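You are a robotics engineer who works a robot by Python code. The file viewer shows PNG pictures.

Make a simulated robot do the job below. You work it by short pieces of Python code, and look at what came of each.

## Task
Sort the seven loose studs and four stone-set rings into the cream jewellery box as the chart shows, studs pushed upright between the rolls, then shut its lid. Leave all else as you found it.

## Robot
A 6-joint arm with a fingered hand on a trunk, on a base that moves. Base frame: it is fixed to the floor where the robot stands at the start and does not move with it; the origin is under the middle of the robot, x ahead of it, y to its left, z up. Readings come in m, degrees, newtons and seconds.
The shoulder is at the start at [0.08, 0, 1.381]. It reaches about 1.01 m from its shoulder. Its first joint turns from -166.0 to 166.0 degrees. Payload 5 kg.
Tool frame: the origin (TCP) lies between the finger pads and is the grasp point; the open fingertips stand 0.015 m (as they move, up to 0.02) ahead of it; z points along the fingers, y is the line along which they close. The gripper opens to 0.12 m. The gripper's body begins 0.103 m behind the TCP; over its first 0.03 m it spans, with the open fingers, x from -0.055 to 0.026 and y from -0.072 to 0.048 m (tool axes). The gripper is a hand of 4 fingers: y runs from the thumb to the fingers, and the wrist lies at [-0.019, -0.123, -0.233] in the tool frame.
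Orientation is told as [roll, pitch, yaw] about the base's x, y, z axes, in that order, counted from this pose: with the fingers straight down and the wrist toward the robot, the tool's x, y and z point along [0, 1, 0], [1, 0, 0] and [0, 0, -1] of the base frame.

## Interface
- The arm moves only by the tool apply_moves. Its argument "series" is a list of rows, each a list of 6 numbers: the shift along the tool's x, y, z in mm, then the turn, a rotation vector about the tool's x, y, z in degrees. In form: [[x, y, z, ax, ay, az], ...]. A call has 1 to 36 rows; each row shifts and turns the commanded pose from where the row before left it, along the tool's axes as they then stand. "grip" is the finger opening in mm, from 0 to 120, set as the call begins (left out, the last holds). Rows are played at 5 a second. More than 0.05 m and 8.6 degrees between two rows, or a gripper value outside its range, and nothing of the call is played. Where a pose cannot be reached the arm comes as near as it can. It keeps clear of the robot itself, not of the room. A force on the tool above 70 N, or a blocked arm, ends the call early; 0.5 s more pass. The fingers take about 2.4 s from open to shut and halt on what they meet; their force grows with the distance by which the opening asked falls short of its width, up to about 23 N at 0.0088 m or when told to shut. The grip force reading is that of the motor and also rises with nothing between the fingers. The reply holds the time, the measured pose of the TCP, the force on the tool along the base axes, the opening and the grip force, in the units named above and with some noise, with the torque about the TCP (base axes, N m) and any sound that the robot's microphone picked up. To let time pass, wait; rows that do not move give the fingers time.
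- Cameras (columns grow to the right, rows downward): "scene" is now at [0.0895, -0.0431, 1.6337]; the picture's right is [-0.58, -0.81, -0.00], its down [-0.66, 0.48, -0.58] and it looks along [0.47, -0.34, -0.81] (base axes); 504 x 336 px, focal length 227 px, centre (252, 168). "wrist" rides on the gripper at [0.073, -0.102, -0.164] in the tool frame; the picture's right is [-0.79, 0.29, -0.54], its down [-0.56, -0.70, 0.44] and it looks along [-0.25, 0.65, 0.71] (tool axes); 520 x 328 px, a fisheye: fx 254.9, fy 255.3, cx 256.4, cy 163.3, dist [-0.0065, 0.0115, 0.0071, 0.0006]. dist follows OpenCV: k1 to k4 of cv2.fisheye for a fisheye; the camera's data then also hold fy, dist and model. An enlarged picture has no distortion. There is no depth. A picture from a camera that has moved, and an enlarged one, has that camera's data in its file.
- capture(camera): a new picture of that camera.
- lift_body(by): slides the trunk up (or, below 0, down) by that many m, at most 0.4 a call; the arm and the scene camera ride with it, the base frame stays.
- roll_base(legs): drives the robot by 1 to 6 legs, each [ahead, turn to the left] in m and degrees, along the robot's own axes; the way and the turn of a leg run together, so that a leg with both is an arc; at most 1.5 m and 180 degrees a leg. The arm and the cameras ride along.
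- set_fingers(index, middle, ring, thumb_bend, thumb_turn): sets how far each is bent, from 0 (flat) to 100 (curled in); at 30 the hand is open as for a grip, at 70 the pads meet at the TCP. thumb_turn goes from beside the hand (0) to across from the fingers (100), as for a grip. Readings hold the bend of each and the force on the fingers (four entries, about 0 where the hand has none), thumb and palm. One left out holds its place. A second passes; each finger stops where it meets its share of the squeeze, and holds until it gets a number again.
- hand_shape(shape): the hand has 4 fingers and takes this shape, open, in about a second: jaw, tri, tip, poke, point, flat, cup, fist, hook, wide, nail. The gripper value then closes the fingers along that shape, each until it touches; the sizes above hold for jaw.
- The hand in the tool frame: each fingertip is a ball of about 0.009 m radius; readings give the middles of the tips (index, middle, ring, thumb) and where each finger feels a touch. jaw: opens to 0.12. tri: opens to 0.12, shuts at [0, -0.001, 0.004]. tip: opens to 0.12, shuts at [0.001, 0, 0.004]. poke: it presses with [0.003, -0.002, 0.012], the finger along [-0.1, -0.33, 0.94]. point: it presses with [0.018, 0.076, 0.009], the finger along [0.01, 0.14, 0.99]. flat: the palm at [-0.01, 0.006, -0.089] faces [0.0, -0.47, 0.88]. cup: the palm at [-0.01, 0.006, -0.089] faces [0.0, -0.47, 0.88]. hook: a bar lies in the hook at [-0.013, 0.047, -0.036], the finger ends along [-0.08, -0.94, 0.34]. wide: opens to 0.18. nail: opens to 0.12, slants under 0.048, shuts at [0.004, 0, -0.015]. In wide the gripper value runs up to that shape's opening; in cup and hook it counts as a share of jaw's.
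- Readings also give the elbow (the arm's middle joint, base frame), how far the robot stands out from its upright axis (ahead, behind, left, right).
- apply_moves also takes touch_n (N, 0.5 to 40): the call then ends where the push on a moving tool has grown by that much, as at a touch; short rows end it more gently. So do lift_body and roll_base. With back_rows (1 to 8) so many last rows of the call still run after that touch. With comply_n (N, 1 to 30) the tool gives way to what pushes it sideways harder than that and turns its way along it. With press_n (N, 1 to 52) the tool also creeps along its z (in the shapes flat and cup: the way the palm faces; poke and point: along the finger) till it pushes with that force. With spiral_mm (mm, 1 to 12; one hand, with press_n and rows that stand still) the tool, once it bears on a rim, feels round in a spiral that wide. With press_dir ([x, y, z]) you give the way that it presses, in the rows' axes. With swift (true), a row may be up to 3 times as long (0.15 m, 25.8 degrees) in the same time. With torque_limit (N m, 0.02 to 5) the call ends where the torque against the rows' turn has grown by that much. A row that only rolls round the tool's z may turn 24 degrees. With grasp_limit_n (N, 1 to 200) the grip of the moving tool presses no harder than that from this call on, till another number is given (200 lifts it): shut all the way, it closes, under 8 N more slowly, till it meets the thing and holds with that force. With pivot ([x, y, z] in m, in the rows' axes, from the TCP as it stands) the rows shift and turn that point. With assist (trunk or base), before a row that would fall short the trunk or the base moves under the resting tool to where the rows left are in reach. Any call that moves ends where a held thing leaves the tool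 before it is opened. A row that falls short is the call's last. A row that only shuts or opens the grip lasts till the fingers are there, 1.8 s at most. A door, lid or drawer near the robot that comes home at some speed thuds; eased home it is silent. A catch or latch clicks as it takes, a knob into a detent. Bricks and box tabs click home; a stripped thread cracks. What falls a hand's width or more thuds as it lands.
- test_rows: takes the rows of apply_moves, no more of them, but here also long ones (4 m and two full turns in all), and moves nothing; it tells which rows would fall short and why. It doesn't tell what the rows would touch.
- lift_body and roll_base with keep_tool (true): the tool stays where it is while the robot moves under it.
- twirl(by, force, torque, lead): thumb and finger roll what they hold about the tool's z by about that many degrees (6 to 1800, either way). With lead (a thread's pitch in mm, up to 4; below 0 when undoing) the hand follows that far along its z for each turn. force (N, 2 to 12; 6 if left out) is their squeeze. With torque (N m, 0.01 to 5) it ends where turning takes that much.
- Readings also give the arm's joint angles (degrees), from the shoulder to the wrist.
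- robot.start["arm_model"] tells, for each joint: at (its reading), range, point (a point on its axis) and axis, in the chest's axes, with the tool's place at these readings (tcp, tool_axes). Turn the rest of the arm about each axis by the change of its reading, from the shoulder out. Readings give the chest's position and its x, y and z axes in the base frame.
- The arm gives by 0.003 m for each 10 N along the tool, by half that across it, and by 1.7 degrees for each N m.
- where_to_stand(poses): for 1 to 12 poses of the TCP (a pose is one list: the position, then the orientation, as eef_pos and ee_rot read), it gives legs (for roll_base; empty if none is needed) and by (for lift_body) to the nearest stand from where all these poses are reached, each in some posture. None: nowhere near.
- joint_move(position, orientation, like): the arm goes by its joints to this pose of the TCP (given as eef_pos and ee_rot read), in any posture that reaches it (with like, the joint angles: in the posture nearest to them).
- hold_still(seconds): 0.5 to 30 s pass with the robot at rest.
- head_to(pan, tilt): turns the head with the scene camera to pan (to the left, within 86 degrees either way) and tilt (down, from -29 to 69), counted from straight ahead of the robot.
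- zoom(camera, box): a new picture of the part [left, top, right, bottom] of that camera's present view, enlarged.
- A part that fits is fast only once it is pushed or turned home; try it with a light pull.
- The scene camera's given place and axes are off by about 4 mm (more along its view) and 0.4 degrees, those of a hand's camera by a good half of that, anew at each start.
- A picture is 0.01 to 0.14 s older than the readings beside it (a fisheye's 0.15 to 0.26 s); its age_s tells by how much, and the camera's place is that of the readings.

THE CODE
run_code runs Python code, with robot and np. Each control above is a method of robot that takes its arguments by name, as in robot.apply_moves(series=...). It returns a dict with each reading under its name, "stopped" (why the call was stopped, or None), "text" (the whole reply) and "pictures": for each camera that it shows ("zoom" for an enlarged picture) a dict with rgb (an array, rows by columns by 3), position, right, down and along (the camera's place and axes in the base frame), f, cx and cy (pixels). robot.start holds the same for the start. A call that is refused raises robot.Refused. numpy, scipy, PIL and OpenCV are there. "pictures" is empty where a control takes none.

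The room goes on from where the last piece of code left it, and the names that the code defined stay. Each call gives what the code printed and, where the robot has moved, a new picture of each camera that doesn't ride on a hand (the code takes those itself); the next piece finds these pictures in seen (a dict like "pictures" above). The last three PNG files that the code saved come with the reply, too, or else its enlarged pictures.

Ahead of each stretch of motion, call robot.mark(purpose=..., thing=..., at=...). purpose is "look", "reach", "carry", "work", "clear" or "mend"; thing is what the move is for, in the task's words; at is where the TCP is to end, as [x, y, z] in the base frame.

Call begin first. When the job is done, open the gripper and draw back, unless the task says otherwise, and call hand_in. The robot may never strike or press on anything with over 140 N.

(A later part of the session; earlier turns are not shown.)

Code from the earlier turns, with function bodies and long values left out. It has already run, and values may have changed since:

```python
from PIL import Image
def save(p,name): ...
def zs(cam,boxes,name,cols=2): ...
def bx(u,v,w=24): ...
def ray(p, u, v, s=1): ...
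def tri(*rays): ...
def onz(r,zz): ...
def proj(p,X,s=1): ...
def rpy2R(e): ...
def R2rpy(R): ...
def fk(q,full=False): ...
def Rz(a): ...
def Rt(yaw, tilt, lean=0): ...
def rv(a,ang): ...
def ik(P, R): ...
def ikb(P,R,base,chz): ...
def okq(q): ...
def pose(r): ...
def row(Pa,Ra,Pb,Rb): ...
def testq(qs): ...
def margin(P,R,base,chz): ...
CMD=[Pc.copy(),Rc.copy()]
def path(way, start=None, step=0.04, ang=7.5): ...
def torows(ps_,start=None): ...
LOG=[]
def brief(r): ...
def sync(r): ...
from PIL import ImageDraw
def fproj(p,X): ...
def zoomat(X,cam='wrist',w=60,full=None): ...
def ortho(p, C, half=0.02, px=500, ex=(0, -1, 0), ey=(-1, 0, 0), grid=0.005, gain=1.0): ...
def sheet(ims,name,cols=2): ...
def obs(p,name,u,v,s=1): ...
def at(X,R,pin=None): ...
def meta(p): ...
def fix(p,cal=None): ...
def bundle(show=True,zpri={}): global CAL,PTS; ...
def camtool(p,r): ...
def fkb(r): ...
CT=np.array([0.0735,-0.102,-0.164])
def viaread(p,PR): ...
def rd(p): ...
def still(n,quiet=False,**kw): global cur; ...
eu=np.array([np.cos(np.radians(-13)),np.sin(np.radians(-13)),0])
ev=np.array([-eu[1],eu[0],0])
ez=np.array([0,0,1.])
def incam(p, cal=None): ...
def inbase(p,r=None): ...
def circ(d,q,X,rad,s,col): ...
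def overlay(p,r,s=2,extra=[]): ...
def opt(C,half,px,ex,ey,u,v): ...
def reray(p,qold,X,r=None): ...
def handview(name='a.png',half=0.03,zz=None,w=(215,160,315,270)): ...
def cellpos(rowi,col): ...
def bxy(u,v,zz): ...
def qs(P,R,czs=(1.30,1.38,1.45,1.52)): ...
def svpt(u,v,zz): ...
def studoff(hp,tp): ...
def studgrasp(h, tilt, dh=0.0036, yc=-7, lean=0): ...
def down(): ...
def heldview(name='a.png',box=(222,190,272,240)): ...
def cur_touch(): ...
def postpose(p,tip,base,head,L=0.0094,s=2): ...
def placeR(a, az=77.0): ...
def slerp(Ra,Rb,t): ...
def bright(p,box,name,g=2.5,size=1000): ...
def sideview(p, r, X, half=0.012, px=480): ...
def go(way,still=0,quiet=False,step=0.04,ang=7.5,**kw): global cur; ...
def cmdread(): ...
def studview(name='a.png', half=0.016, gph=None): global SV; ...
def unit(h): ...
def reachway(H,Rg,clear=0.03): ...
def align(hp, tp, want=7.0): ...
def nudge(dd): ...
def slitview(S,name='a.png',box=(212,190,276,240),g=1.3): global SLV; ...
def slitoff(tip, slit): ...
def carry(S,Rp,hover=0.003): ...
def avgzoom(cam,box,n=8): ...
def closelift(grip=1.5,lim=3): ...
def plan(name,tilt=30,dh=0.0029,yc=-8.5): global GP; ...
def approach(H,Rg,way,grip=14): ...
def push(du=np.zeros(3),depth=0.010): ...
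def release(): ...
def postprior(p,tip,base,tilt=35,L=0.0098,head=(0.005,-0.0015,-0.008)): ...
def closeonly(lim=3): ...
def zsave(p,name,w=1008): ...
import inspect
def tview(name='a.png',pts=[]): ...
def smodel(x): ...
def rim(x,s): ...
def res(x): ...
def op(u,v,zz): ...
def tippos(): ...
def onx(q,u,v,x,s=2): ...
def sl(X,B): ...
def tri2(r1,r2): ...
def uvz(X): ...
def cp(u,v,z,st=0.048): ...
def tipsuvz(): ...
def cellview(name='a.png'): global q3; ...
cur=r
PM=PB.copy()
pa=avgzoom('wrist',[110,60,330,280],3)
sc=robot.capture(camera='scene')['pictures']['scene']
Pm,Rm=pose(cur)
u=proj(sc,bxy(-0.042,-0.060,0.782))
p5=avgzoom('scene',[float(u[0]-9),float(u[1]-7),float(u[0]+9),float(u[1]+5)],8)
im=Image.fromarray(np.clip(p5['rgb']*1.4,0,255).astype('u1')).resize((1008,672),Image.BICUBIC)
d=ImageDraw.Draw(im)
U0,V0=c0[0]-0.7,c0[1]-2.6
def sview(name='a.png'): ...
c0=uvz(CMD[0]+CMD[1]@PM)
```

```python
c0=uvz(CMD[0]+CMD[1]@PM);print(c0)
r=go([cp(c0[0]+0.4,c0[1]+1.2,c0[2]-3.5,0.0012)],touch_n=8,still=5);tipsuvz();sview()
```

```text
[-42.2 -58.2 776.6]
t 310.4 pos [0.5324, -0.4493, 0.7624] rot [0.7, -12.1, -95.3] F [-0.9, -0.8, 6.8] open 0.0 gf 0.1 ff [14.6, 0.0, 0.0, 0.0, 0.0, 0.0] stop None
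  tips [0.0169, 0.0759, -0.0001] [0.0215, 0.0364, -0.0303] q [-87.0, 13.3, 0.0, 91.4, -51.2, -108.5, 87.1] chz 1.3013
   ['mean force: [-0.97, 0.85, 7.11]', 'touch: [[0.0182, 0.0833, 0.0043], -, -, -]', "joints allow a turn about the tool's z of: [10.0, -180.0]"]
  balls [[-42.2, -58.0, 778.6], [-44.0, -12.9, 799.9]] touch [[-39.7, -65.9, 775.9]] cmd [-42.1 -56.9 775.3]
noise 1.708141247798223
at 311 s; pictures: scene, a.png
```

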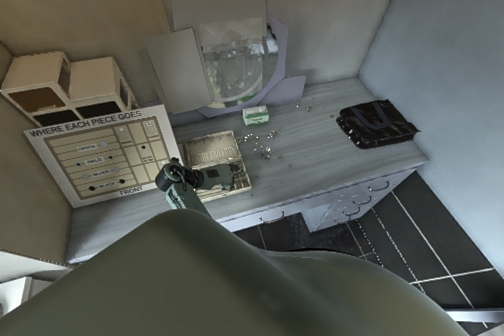

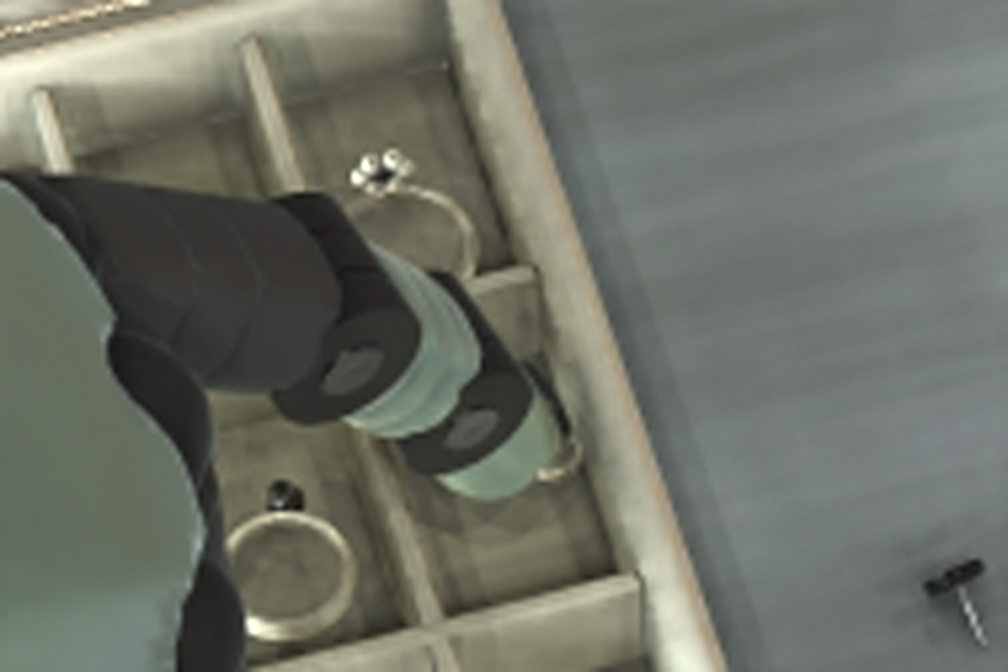

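```python
c0=uvz(CMD[0]+CMD[1]@PM);print(c0)
r=go([cp(c0[0],c0[1]+0.5,782),cp(c0[0],c0[1]+1.0,795),cp(c0[0],c0[1],808)]);tipsuvz()
p5=sview()
```

```text
[-42.1 -56.9 775.3]
t 311.8 pos [0.5336, -0.4488, 0.7926] rot [-0.5, -10.5, -94.7] F [-0.8, 0.3, -0.3] open 0.1152 gf 0.1 ff [0.0, 0.0, 0.0, 0.1, 0.0, 0.0] stop None
  tips [0.0175, 0.0738, 0.0008] [0.0215, 0.0364, -0.0303] q [-86.4, 14.2, 0.0, 96.1, -51.2, -112.1, 81.6] chz 1.302
   ["joints allow a turn about the tool's z of: [0.0, -170.0]"]
  balls [[-40.0, -55.5, 805.1], [-41.9, -12.9, 828.8]] touch [] cmd [-41.5 -56.6 807.3]
noise 1.1309825826562094
at 312 s; pictures: scene, a.png
```

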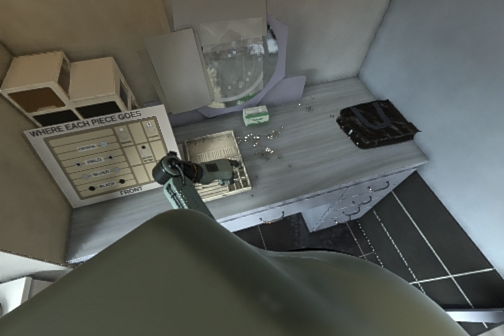

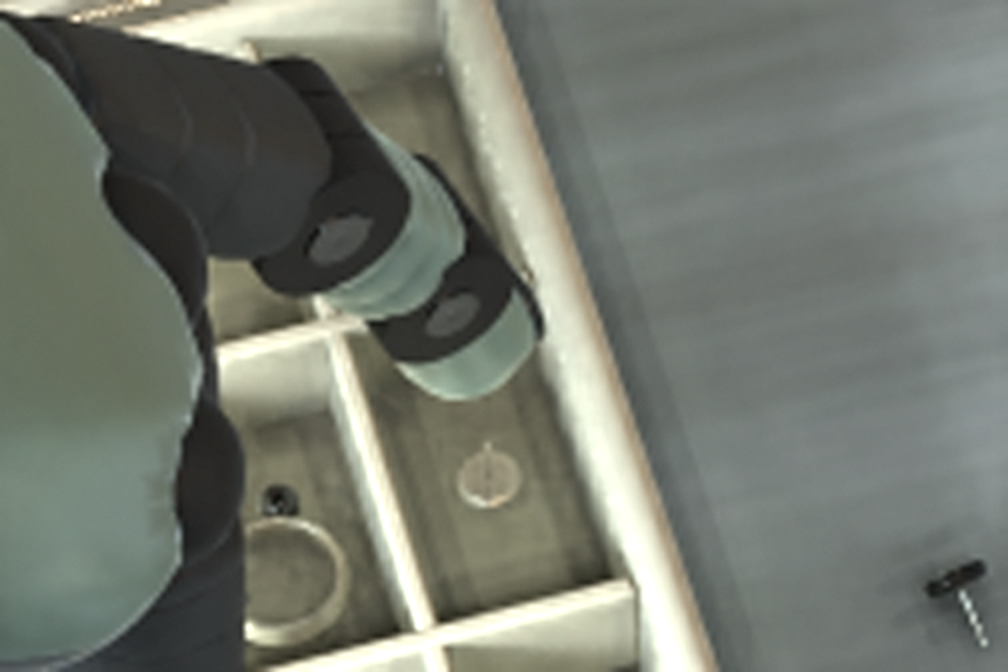

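```python
u=proj(sc,bxy(-0.046,-0.057,0.772))
p5=avgzoom('scene',[float(u[0]-9),float(u[1]-5),float(u[0]+9),float(u[1]+7)],10)
im2=ortho(p5,bxy(-0.052,-0.057,0.7645),0.03,720,ex=-ev,ey=-eu,grid=0.005,gain=1.3)
pa=avgzoom('wrist',[205,135,285,215],3);qa=inbase(pa,cur)
sheet([im2,Image.fromarray(np.clip(pa['rgb']*1.3,0,255).astype('u1')).resize((720,720),Image.BICUBIC)],'a.png')
```

```text
noise 1.1267385741812954
noise 1.1830020214017403
at 312 s; pictures: a.png
```

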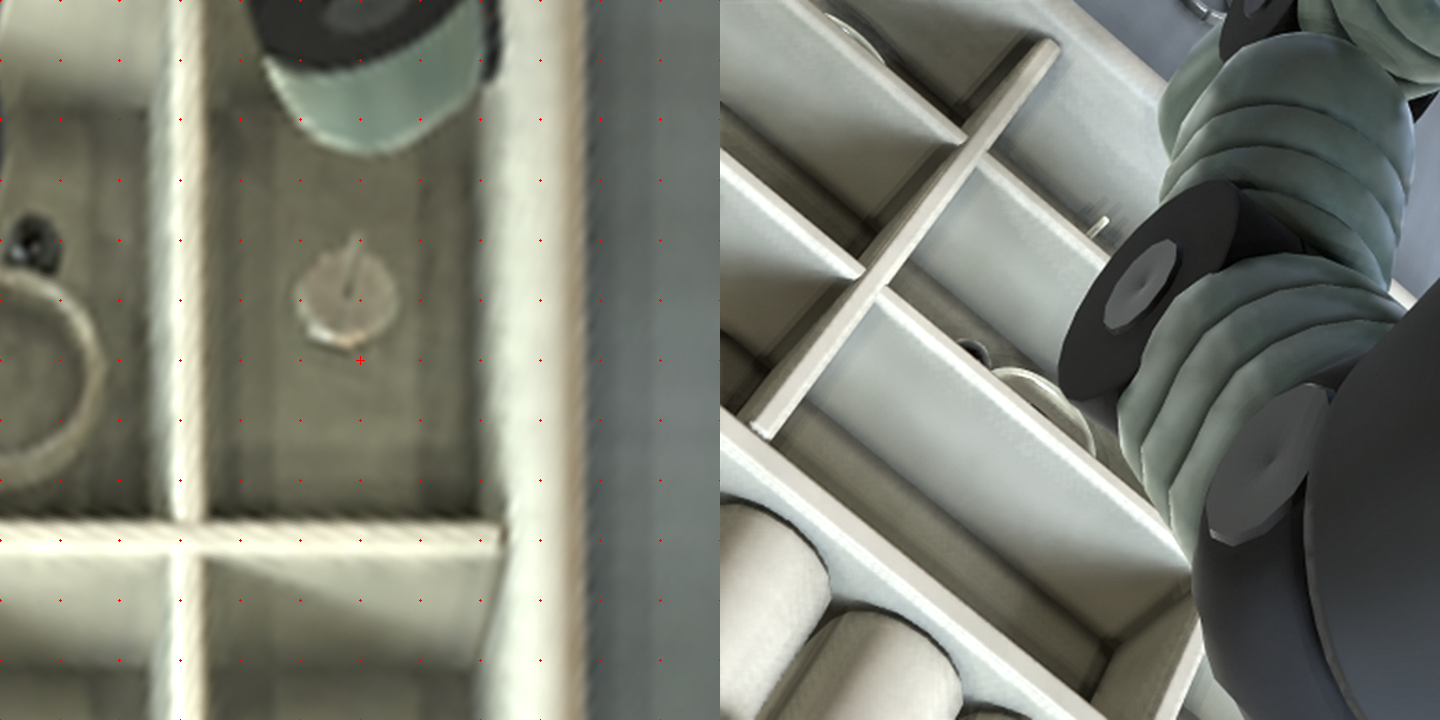

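```python
Rc=Rt(-22,-3,-12);PM=np.array([0.001,-0.0005,0.0045])
robot.mark(purpose='mend',thing='crystal stud (fetch it out of the ring cell)',at=list(cp(-42,-57.5,777)[0]))
R1=Rt(-35,0,-2)
r=go([(CMD[0]+0.015*ez,slerp(CMD[1],R1,0.15)),at(bxy(-0.042,-0.052,0.812),R1,PM)],quiet=True)
r=robot.hand_shape(shape='tip');cur=r;LOG.append(r)
r=go([at(bxy(-0.042,-0.056,0.810),slerp(R1,Rc,0.5),PM)+(0.002,),cp(-42,-57.5,800,0.003)],grip=3.2,grasp_limit_n=200,still=3);tipsuvz();cellview()
```

```text
t 317.4 pos [0.5424, -0.5259, 0.8028] rot [-2.4, -11.9, -21.5] F [0.4, -0.6, 0.8] open 0.056 gf 0.1 ff [0.1, 0.0, 0.0, 0.0, 0.0, 0.0] stop None
  tips [0.0008, 0.0361, 0.0049] [-0.0006, -0.0371, 0.0032] q [-57.3, -2.0, 0.0, 117.7, -1.5, -66.7, -1.5] chz 1.302
   ['mean force: [0.09, -0.15, -0.05]', "joints allow a turn about the tool's z of: [100.0, -100.0]"]
  balls [[-5.9, -64.0, 805.4], [-77.3, -54.6, 792.0]] touch [] cmd [-41.7 -57.9 799.3]
noise 12.54425667656162
[-161.5   40.1  938.9]
at 318 s; pictures: scene, a.png
```

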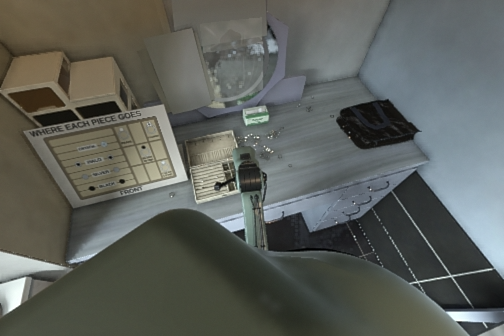

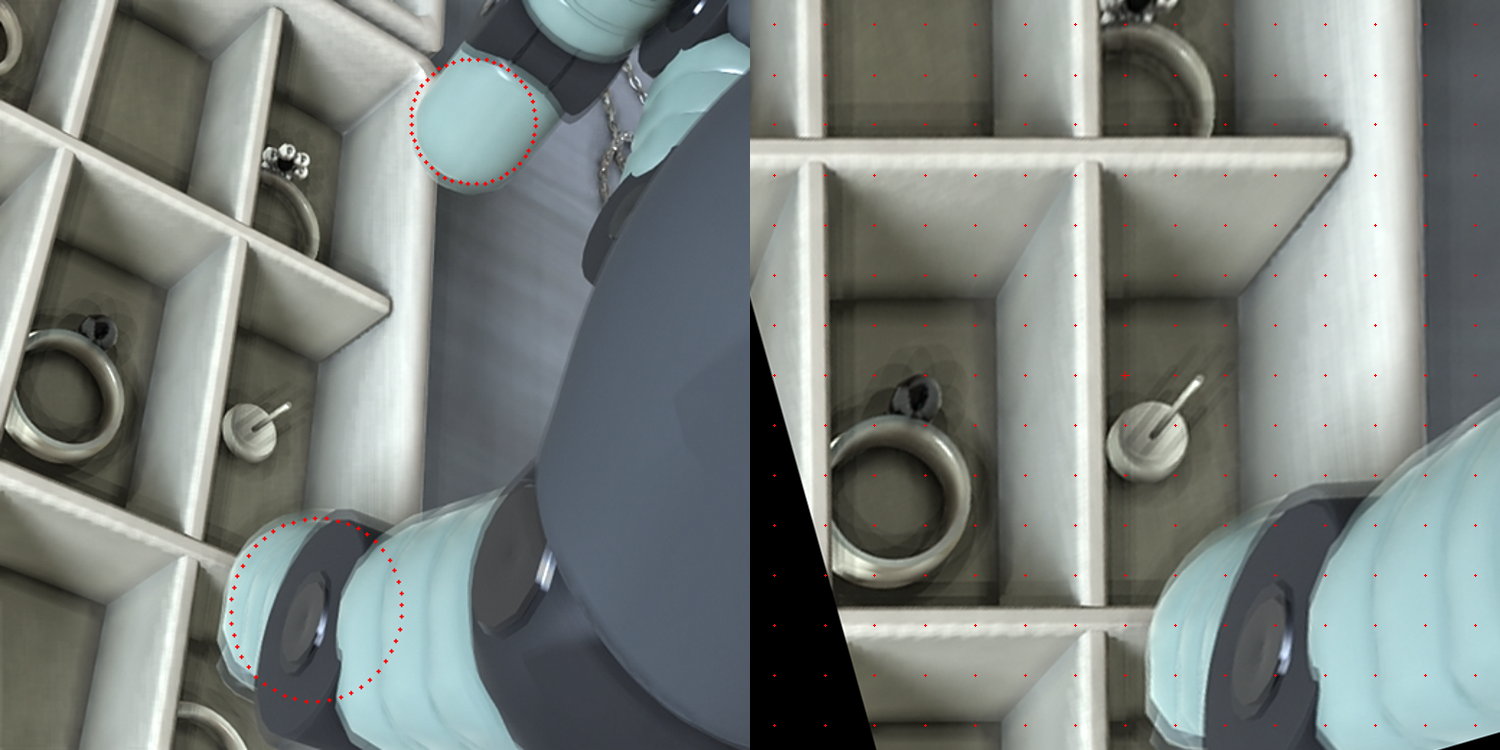

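```python
r=go([cp(-42.5,-57.5,801.5)],still=4,quiet=True)
r=go([cp(-44.0,-57.2,790),cp(-44.0,-57.2,784.0,0.003)],still=1);tipsuvz();cellview('b.png')
```

```text
t 322.0 pos [0.54, -0.524, 0.7892] rot [-2.9, -11.9, -21.5] F [1.9, 0.5, 2.1] open 0.0026 gf 0.2 ff [0.0, 0.1, 0.0, 0.1, 2.8, 0.0] stop None
  tips [0.003, 0.0103, 0.0044] [0.0, -0.0101, 0.0029] q [-57.7, -3.0, 0.0, 116.3, -2.2, -64.4, -1.2] chz 1.3021
   ['touch: [-, -, -, [-0.0006, -0.0198, 0.0033]]', "joints allow a turn about the tool's z of: [100.0, -110.0]"]
  balls [[-33.3, -56.7, 786.9], [-53.9, -56.6, 784.3]] touch [[-63.3, -55.9, 781.9]] cmd [-44.  -57.2 784.3]
noise 2.134778059815476
[-163.9   42.8  924.6]
at 322 s; pictures: scene, b.png
```

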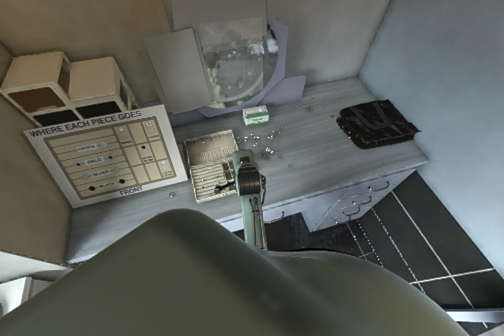

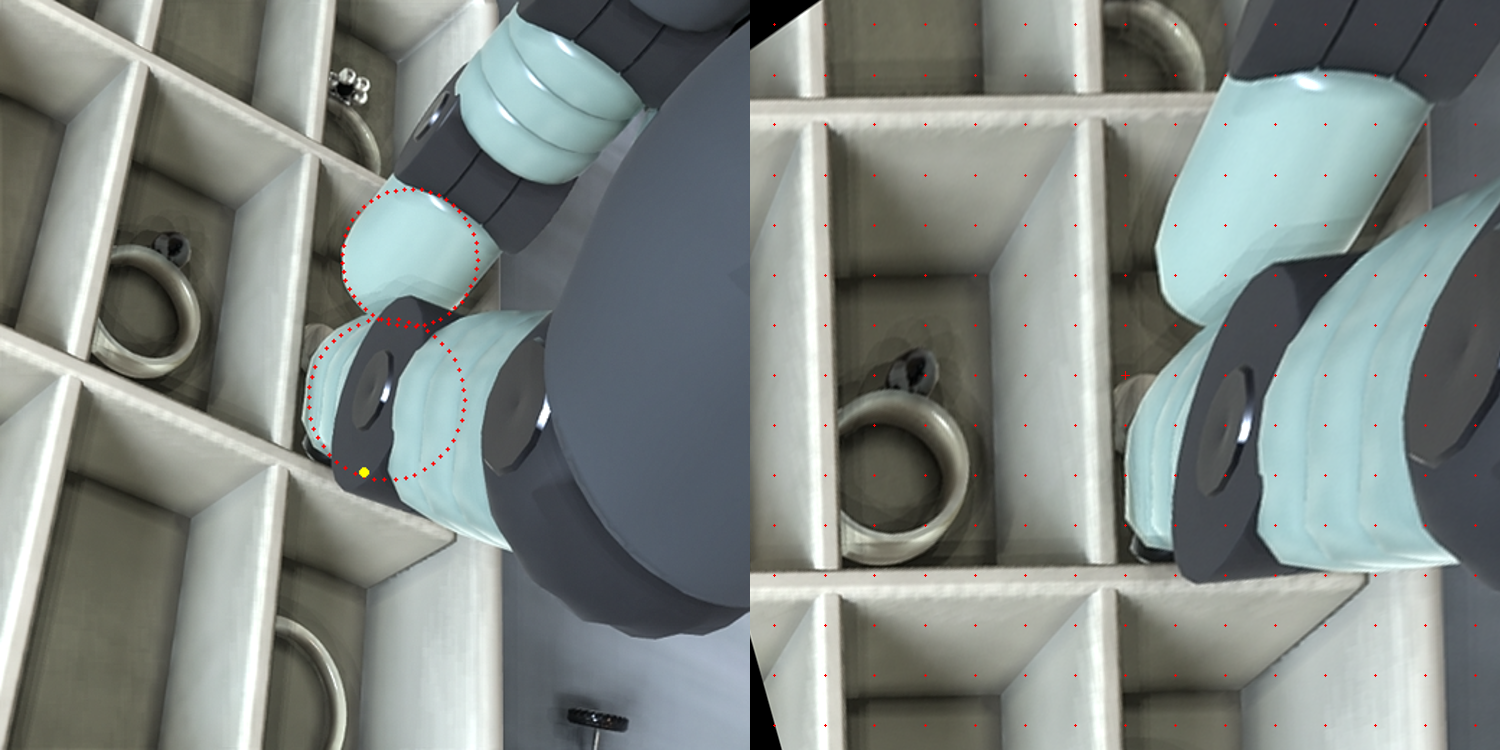

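```python
r=go([cp(-39.0,-58.3,785.3)],quiet=True)
r=go([cp(-38.6,-58.4,783),cp(-38.4,-58.4,780.5),cp(-38.3,-58.4,778.3),cp(-38.3,-58.4,776.5)],grip=0,grasp_limit_n=4,still=1);tipsuvz();cellview()
```

```text
t 324.1 pos [0.5461, -0.5268, 0.7811] rot [-2.9, -11.9, -21.5] F [-0.5, 0.2, 4.3] open 0.0 gf 3.5 ff [0.0, 0.1, 0.0, 0.0, 0.0, 0.0] stop None
  tips [0.003, 0.0051, 0.0045] [-0.0012, -0.0055, 0.0046] q [-57.6, -2.5, 0.0, 114.5, -2.2, -63.0, -1.2] chz 1.3015
   ["joints allow a turn about the tool's z of: [100.0, -110.0]"]
  balls [[-31.8, -57.4, 777.6], [-42.7, -60.0, 775.5]] touch [] cmd [-38.  -58.4 776.5]
noise 10.050437124451916
[-157.4   41.5  916.5]
at 325 s; pictures: scene, a.png
```

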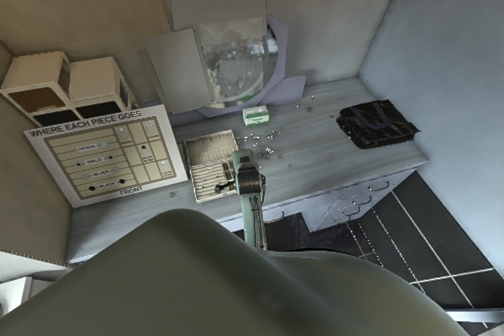

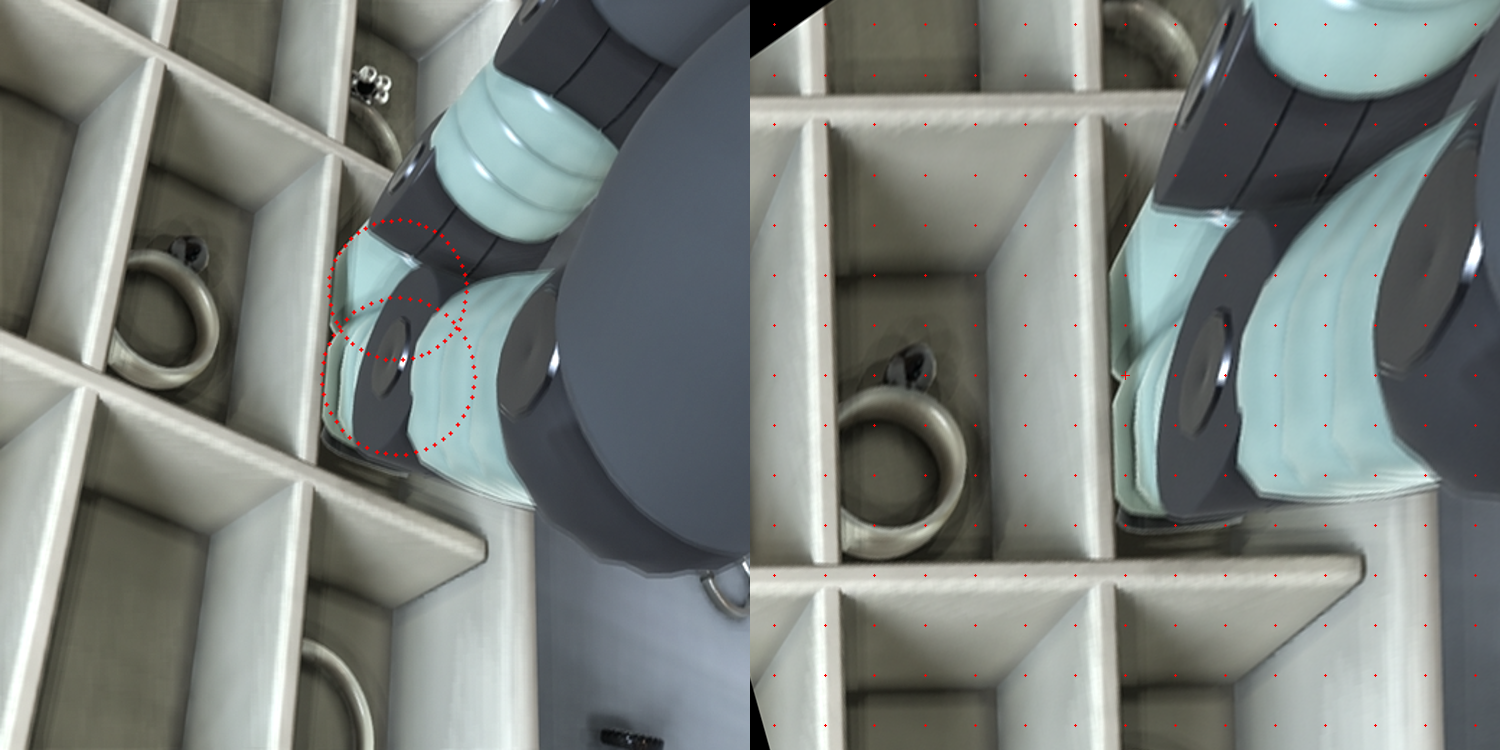

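```python
r=go([cp(-38.3,-58.4,780),cp(-38.5,-58.4,792),cp(-39,-59,805)]);tipsuvz()
p=robot.zoom(camera='wrist',box=[185,165,295,275])['pictures']['zoom'];overlay(p,cur,2,extra=cur_touch()).save('a.png');p6=p
```

```text
t 327.5 pos [0.5472, -0.5267, 0.8084] rot [-2.9, -11.9, -21.5] F [0.7, 0.2, 0.7] open 0.0 gf 4.0 ff [0.1, 0.0, 0.1, 0.0, 0.0, 0.0] stop None
  tips [0.0027, 0.0041, 0.0045] [-0.0004, -0.0087, 0.0047] q [-57.6, -1.3, 0.0, 118.0, -2.1, -67.7, -1.5] chz 1.3014
   ["joints allow a turn about the tool's z of: [100.0, -100.0]"]
  balls [[-31.8, -57.2, 804.7], [-44.6, -58.4, 802.0]] touch [] cmd [-38.  -58.7 804.5]
at 328 s; pictures: scene, a.png
```

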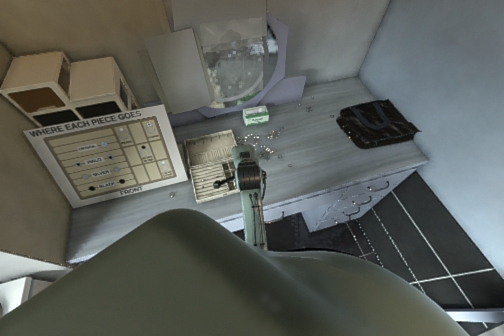

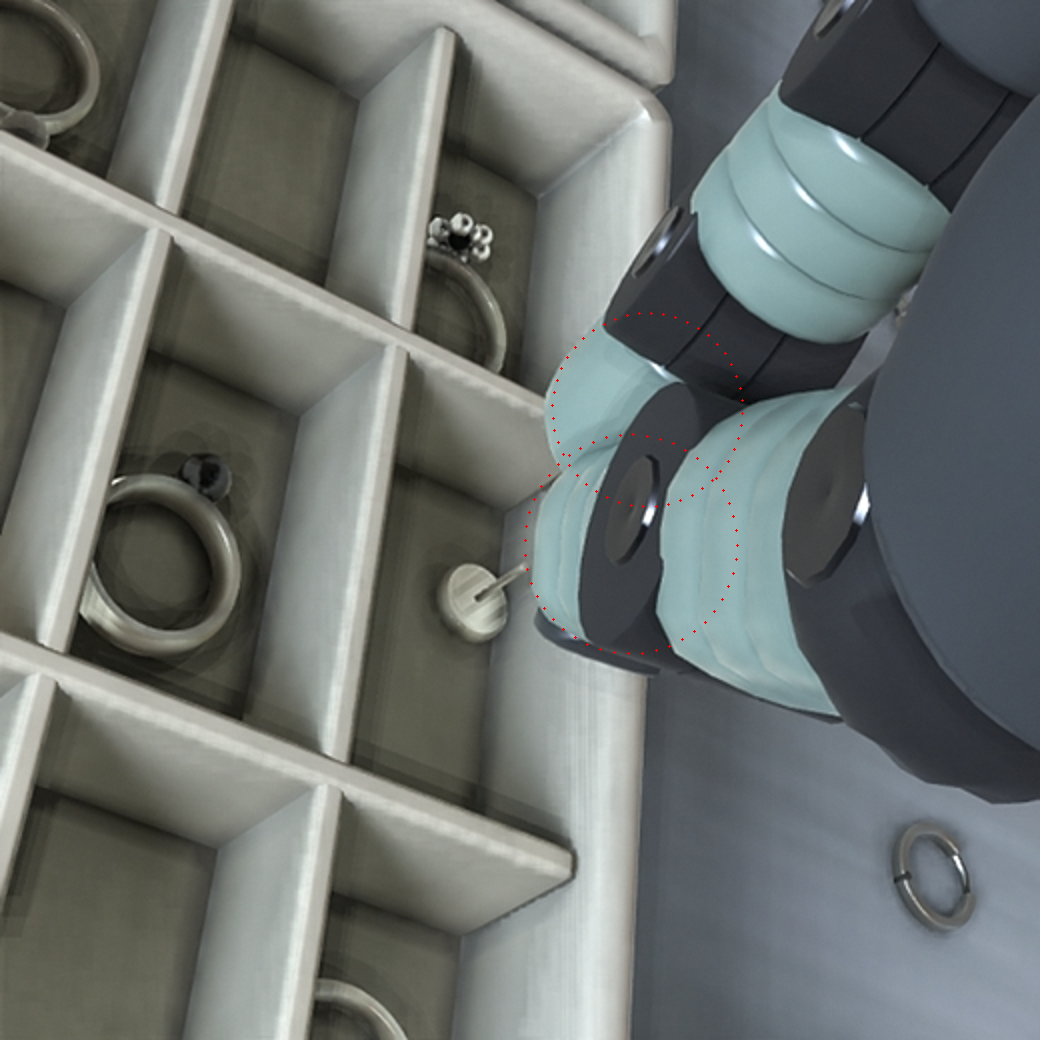

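```python
q6_=inbase(p6,cur)
M={}
for nm,a,z in [('base',(477,598),0.7672),('floor back-right',(505,513),0.7645),('floor wall',(487,730),0.7645),('top back-left',(405,348),0.782),('top front-left',(347,765),0.782),('top front-right',(571,852),0.782)]:
    M[nm]=uvz(onz(ray(q6_,*a,2),z));print(nm,M[nm])
US,VS=M['base'][0],M['base'][1]
R1=Rt(-60,0,-6)
r=go([(CMD[0]+0.012*ez,slerp(CMD[1],R1,0.3))],grip=3.2,grasp_limit_n=200,quiet=True)
r=robot.hand_shape(shape='point');cur=r;LOG.append(r)
PM=np.array([0.0173,0.0743,0.0]);Rc=Rt(-95,0,-11)
robot.mark(purpose='mend',thing='crystal stud (fetch it out of the ring cell)',at=list(cp(US,VS+7,776)[0]))
r=go([cp(US,VS+7.5,810),cp(US,VS+7.5,795,0.008)],still=1);tipsuvz()
sc=robot.capture(camera='scene')['pictures']['scene']
u=proj(sc,bxy(-0.040,-0.060,0.782))
p5=avgzoom('scene',[float(u[0]-9),float(u[1]-6),float(u[0]+9),float(u[1]+6)],8);Pm,Rm=pose(cur)
im=Image.fromarray(np.clip(p5['rgb']*1.4,0,255).astype('u1')).resize((1008,672),Image.BICUBIC);d=ImageDraw.Draw(im)
circ(d,p5,Pm+Rm@np.array(cur['fingertips'][0]),0.009,2,(255,0,0))
for k in (0.0027,0.0113):
    a=proj(p5,bxy(US*1e-3,VS*1e-3,0.7645+k),2);d.ellipse([a[0]-2,a[1]-2,a[0]+2,a[1]+2],fill=(0,255,0));print(a)
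print(proj(p5,Pm+Rm@np.array(cur['fingertips'][0]),2));im.save('a.png')
p=avgzoom('wrist',[225,115,285,175],2);q3=inbase(p,cur)
sheet([overlay(dict(p,rgb=np.clip(p['rgb']*1.2,0,255).astype('u1')),cur,1).resize((750,750),Image.BICUBIC),ortho(dict(q3,rgb=p['rgb']),bxy(-0.040,-0.056,0.782),0.025,750,ex=-ev,ey=-eu,grid=0.005,gain=1.2)],'b.png');print(uvz(q3['position']))
```

```text
base [-32.4 -63.7 767.2]
floor back-right [-19.  -67.4 764.5]
floor wall [-44.5 -68.7 764.5]
top back-left [-19.2 -42.4 782. ]
top front-left [-63.9 -44.1 782. ]
top front-right [-63.5 -68.5 782. ]
t 335.1 pos [0.5385, -0.4524, 0.78] rot [0.0, -11.1, -95.1] F [0.1, 0.6, -0.8] open 0.0 gf 0.1 ff [0.1, 0.0, 0.1, 0.0, 0.0, 0.0] stop None
  tips [0.0164, 0.0752, 0.0001] [0.0222, 0.0371, -0.0316] q [-86.3, 14.7, 0.0, 93.2, -51.1, -110.4, 83.8] chz 1.3019
   ["joints allow a turn about the tool's z of: [10.0, -170.0]"]
  balls [[-35.8, -59.3, 794.4], [-36.1, -15.4, 818.2]] touch [] cmd [-33.5 -57.  794.7]
noise 1.1262263152079144
[519.2236 339.8785]
[516.9054 304.0335]
[484.7256 255.7708]
noise 3.4307379918617156
[ -7.3 152.2 921.1]
at 335 s; pictures: scene, a.png, b.png
```

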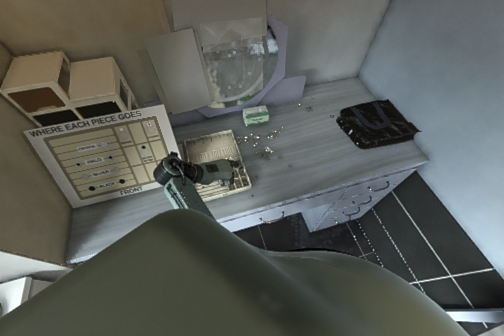

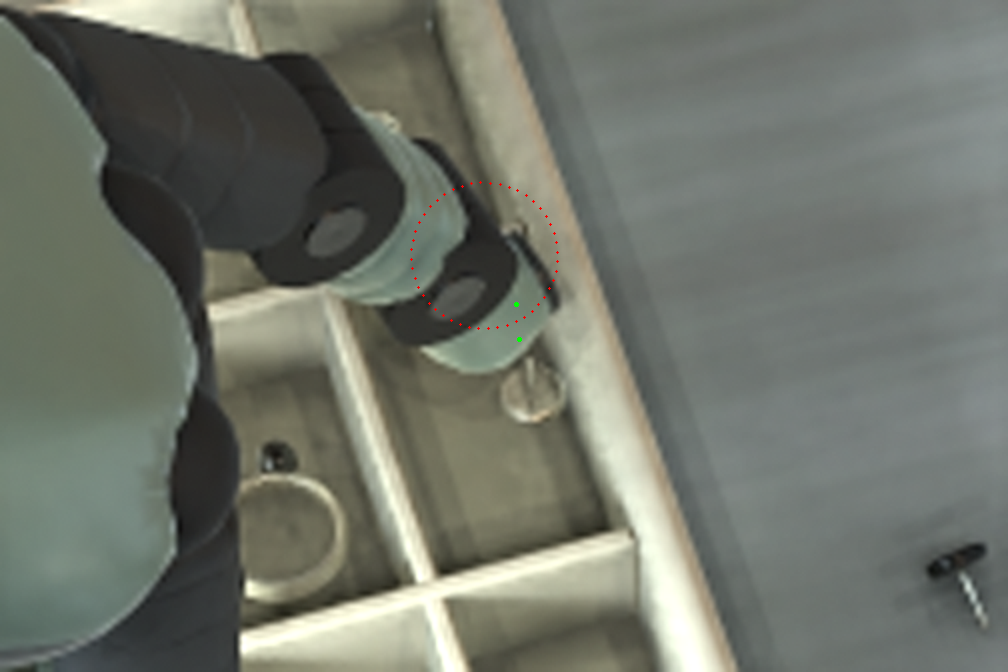

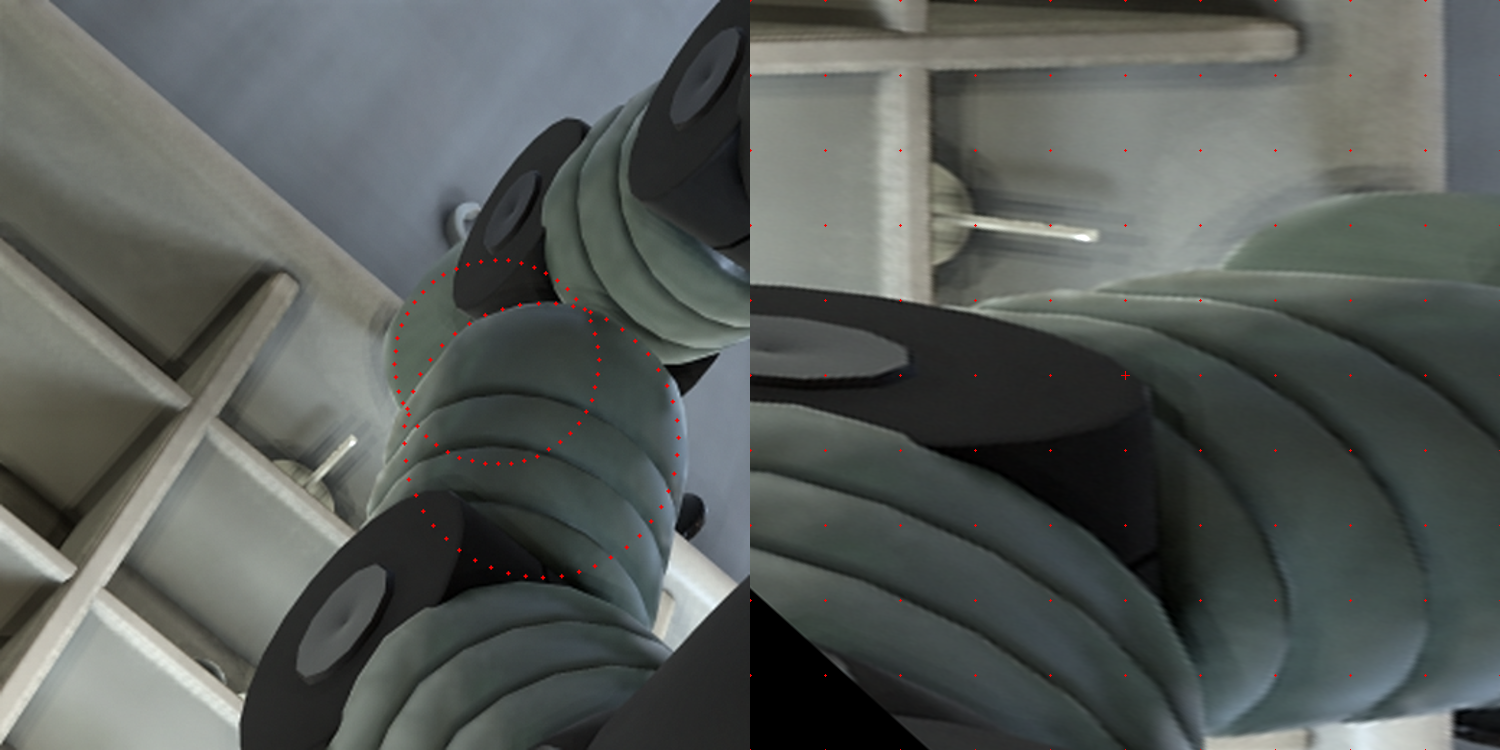

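```python
c0=uvz(CMD[0]+CMD[1]@PM);U0,V0=c0[0]+3.0,c0[1]-2.2;print(c0)
r=go([cp(U0,V0,788,0.006)],quiet=True)
r=go([cp(U0,V0,776,0.0015)],touch_n=2);tipsuvz();sview()
print('touch-ball',np.round((np.array(cur_touch()[0])-cur['fingertips'][0])*1000,1) if cur_touch() else None)
```

```text
[-33.5 -57.  794.7]
t 336.7 pos [0.5414, -0.454, 0.7749] rot [0.2, -11.5, -95.2] F [0.6, -0.1, 0.6] open 0.1155 gf 0.0 ff [1.0, 0.1, 0.0, 0.1, 0.0, 0.1] stop stopped in row 2: the force on the tool changed by as much as was asked; the commanded pose now lies on the row's line, as far along as the tool got
  tips [0.0178, 0.0756, -0.001] [0.0222, 0.0371, -0.0316] q [-86.1, 14.8, 0.0, 91.7, -51.2, -109.3, 84.8] chz 1.3019
   ['touch: [[0.0146, 0.0834, 0.0076], -, -, -]', "joints allow a turn about the tool's z of: [10.0, -170.0]", "stopped in row 2: the force on the tool changed by as much as was asked; the commanded pose now lies on the row's line, as far along as the tool got"]
  balls [[-31.4, -60.1, 791.0], [-33.1, -16.1, 813.3]] touch [[-33.2, -69.8, 784.1]] cmd [-32.  -59.1 789.8]
noise 1.131592381442504
touch-ball [-3.2  7.8  8.6]
at 337 s; pictures: scene, a.png
```

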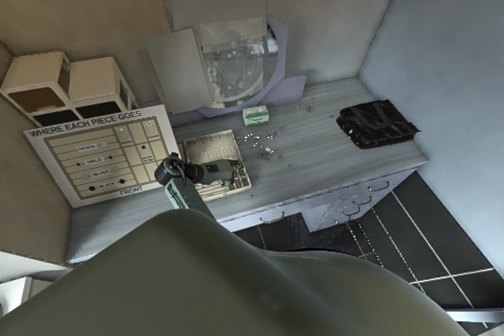

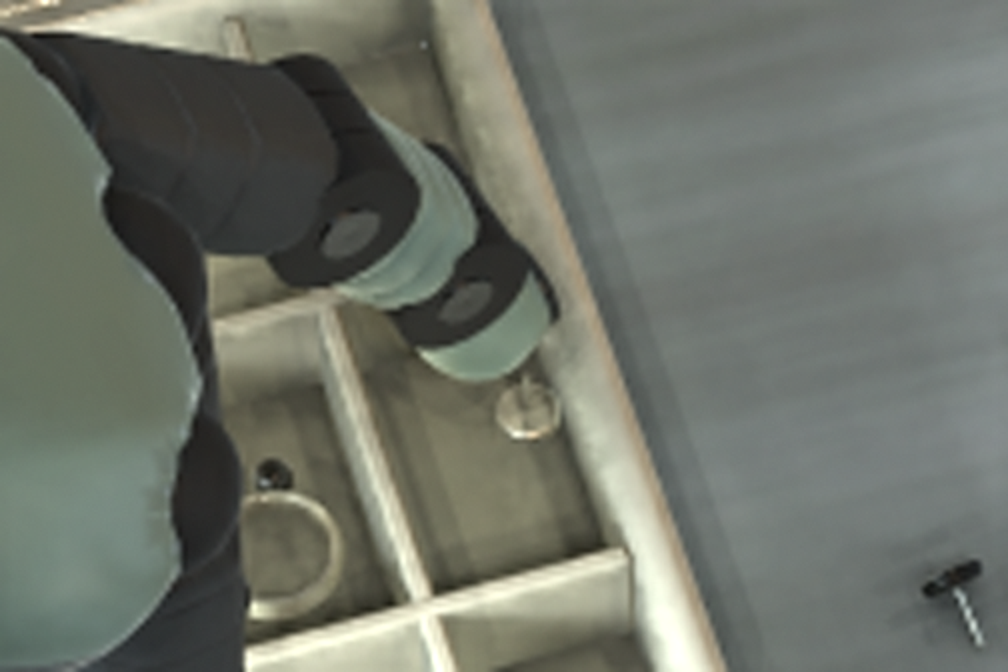

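```python
c0=uvz(CMD[0]+CMD[1]@PM);U0,V0=c0[0]+0.8,c0[1]+1.4;print(c0)
r=go([cp(U0,V0,790.3),cp(U0,V0,776,0.0015)],touch_n=2);tipsuvz();sview()
print('touch-ball',np.round((np.array(cur_touch()[0])-cur['fingertips'][0])*1000,1) if cur_touch() else None)
```

```text
[-32.  -59.1 789.8]
t 339.4 pos [0.544, -0.4521, 0.7615] rot [-0.1, -10.9, -94.6] F [-0.5, -0.4, -0.3] open 0.0004 gf 0.0 ff [0.0, 0.0, 0.1, 0.0, 0.1, 0.0] stop None
  tips [0.0186, 0.0753, 0.0006] [0.0222, 0.0371, -0.0316] q [-86.1, 14.6, 0.0, 90.1, -50.0, -108.0, 86.0] chz 1.3019
   ["joints allow a turn about the tool's z of: [10.0, -180.0]"]
  balls [[-27.7, -57.5, 775.1], [-30.5, -13.8, 799.5]] touch [] cmd [-30.4 -57.2 775.8]
noise 1.127839767402278
touch-ball None
at 339 s; pictures: scene, a.png
```

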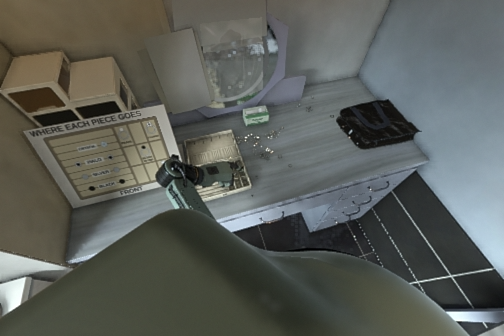

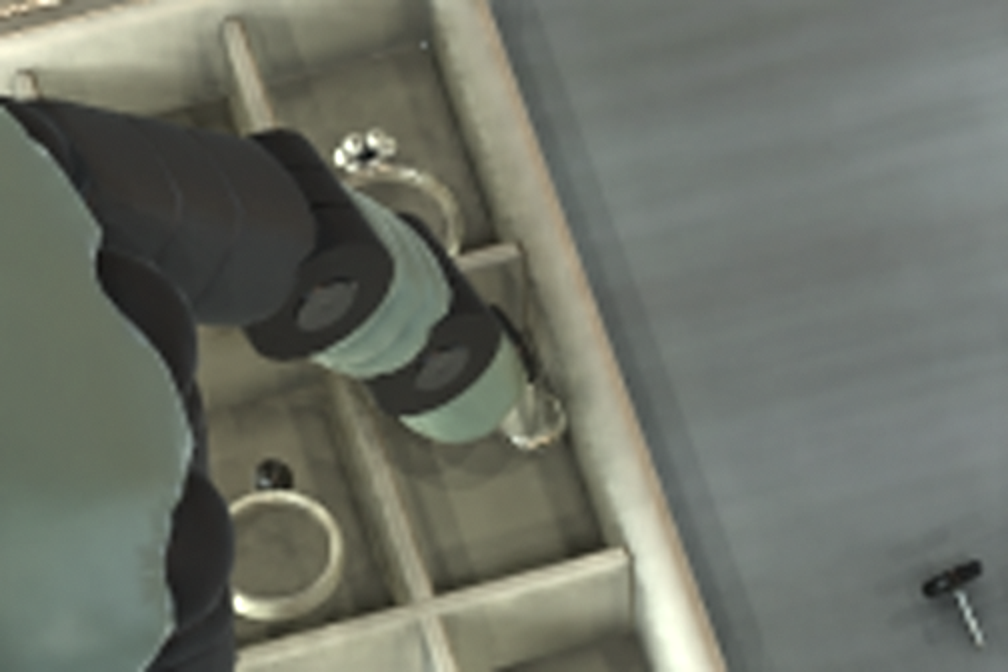

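```python
def rel(du,dv,dz,step=0.04,**kw):
    d=(du*eu+dv*ev+dz*ez)*1e-3
    return go([(CMD[0]+d,CMD[1],step)],**kw)
r=rel(-1.5,0,9.5,0.005,still=1);tipsuvz()
def both():
    global q3
    u=proj(sc,bxy(-0.042,-0.060,0.782))
    p5=avgzoom('scene',[float(u[0]-9),float(u[1]-7),float(u[0]+9),float(u[1]+5)],8)
    Image.fromarray(np.clip(p5['rgb']*1.4,0,255).astype('u1')).resize((1008,672),Image.BICUBIC).save('a.png')
    p=avgzoom('wrist',[230,120,280,170],3);q3=inbase(p,cmdread())
    sheet([overlay(dict(p,rgb=np.clip(p['rgb']*1.3,0,255).astype('u1')),cur,1).resize((750,750),Image.BICUBIC),ortho(dict(q3,rgb=p['rgb']),bxy(-0.036,-0.056,0.782),0.025,750,ex=-ev,ey=-eu,grid=0.005,gain=1.3)],'b.png');print(uvz(q3['position']))
both()
```

```text
t 340.0 pos [0.5426, -0.4521, 0.7708] rot [0.0, -10.9, -94.6] F [0.0, -1.1, -0.2] open 0.0004 gf 0.1 ff [0.0, 0.1, 0.0, 0.1, 0.0, 0.0] stop None
  tips [0.0186, 0.0753, 0.0006] [0.0222, 0.0371, -0.0316] q [-86.0, 14.6, 0.0, 91.7, -50.3, -108.9, 84.7] chz 1.3019
   ["joints allow a turn about the tool's z of: [10.0, -180.0]"]
  balls [[-29.1, -57.8, 784.4], [-31.9, -14.1, 808.8]] touch [] cmd [-31.3 -57.1 785.1]
noise 1.132465732412258
noise 3.3045275035225066
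[ -4.7 153.2 912.5]
at 340 s; pictures: scene, a.png, b.png
```

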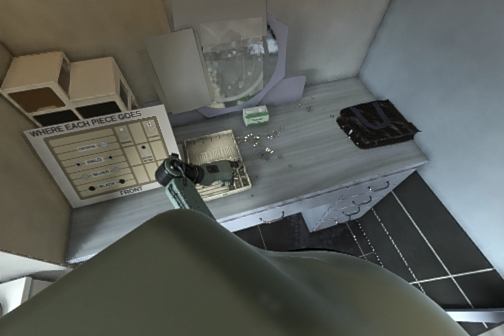

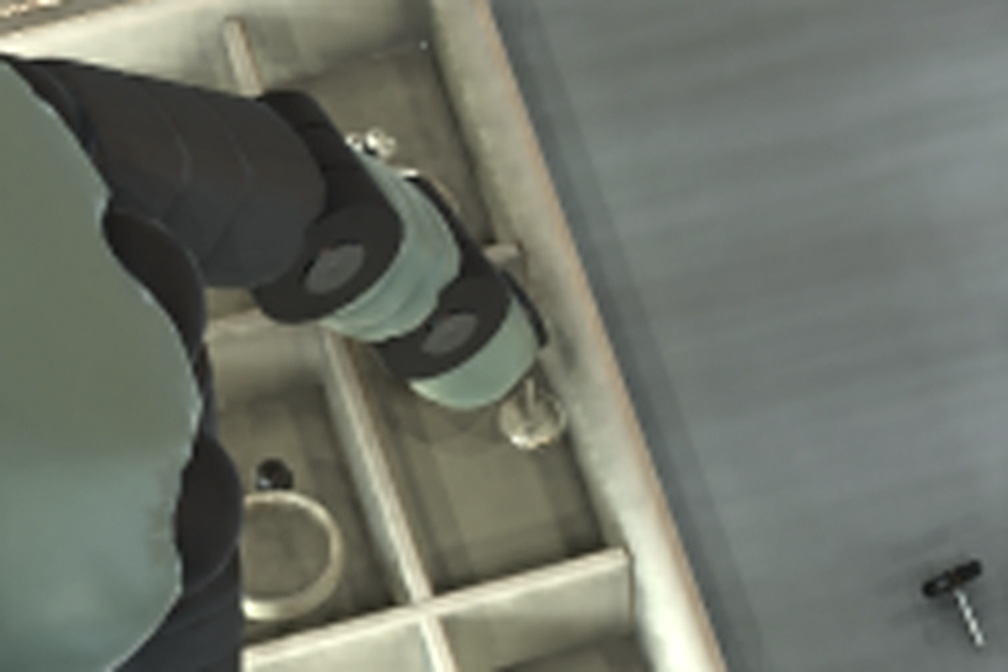

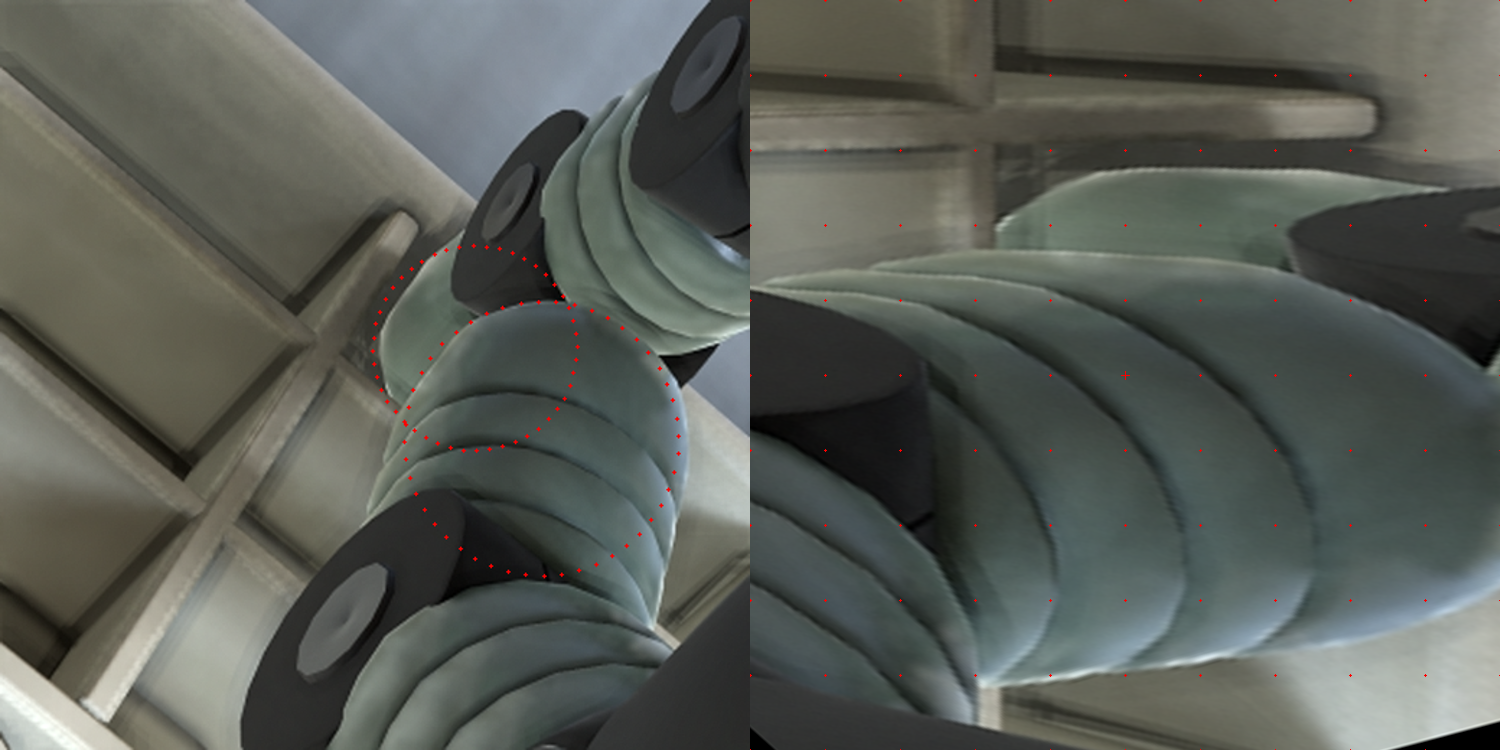

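```python
r=rel(-4.0,-0.5,0,still=1,quiet=True)
u=proj(sc,bxy(-0.042,-0.060,0.782));pA=avgzoom('scene',[float(u[0]-9),float(u[1]-7),float(u[0]+9),float(u[1]+5)],4)
Image.fromarray(np.clip(pA['rgb']*1.4,0,255).astype('u1')).resize((1008,672),Image.BICUBIC).save('b.png')
r=rel(0,0,-10,0.0015,touch_n=2);tipsuvz();sview()
print('touch-ball',np.round((np.array(cur_touch()[0])-cur['fingertips'][0])*1000,1) if cur_touch() else None)
```

```text
noise 1.1291844686563175
t 342.7 pos [0.5373, -0.4513, 0.7644] rot [-0.3, -11.1, -94.5] F [0.5, -0.3, 0.7] open 0.1151 gf 0.0 ff [3.2, 0.1, 0.1, 0.0, 0.0, 0.1] stop stopped in row 7: the force on the tool changed by as much as was asked; the commanded pose now lies on the row's line, as far along as the tool got
  tips [0.0166, 0.0756, -0.0008] [0.0222, 0.0371, -0.0316] q [-86.3, 13.9, 0.0, 91.5, -50.3, -108.6, 85.5] chz 1.3019
   ['touch: [[0.0176, 0.0821, 0.0047], -, -, -]', "joints allow a turn about the tool's z of: [10.0, -180.0]", "stopped in row 7: the force on the tool changed by as much as was asked; the commanded pose now lies on the row's line, as far along as the tool got"]
  balls [[-36.3, -58.4, 779.7], [-37.0, -14.3, 802.4]] touch [[-34.2, -65.6, 775.5]] cmd [-35.7 -57.2 778.6]
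noise 1.1314986534732558
touch-ball [1.  6.5 5.5]
at 343 s; pictures: scene, b.png, a.png
```

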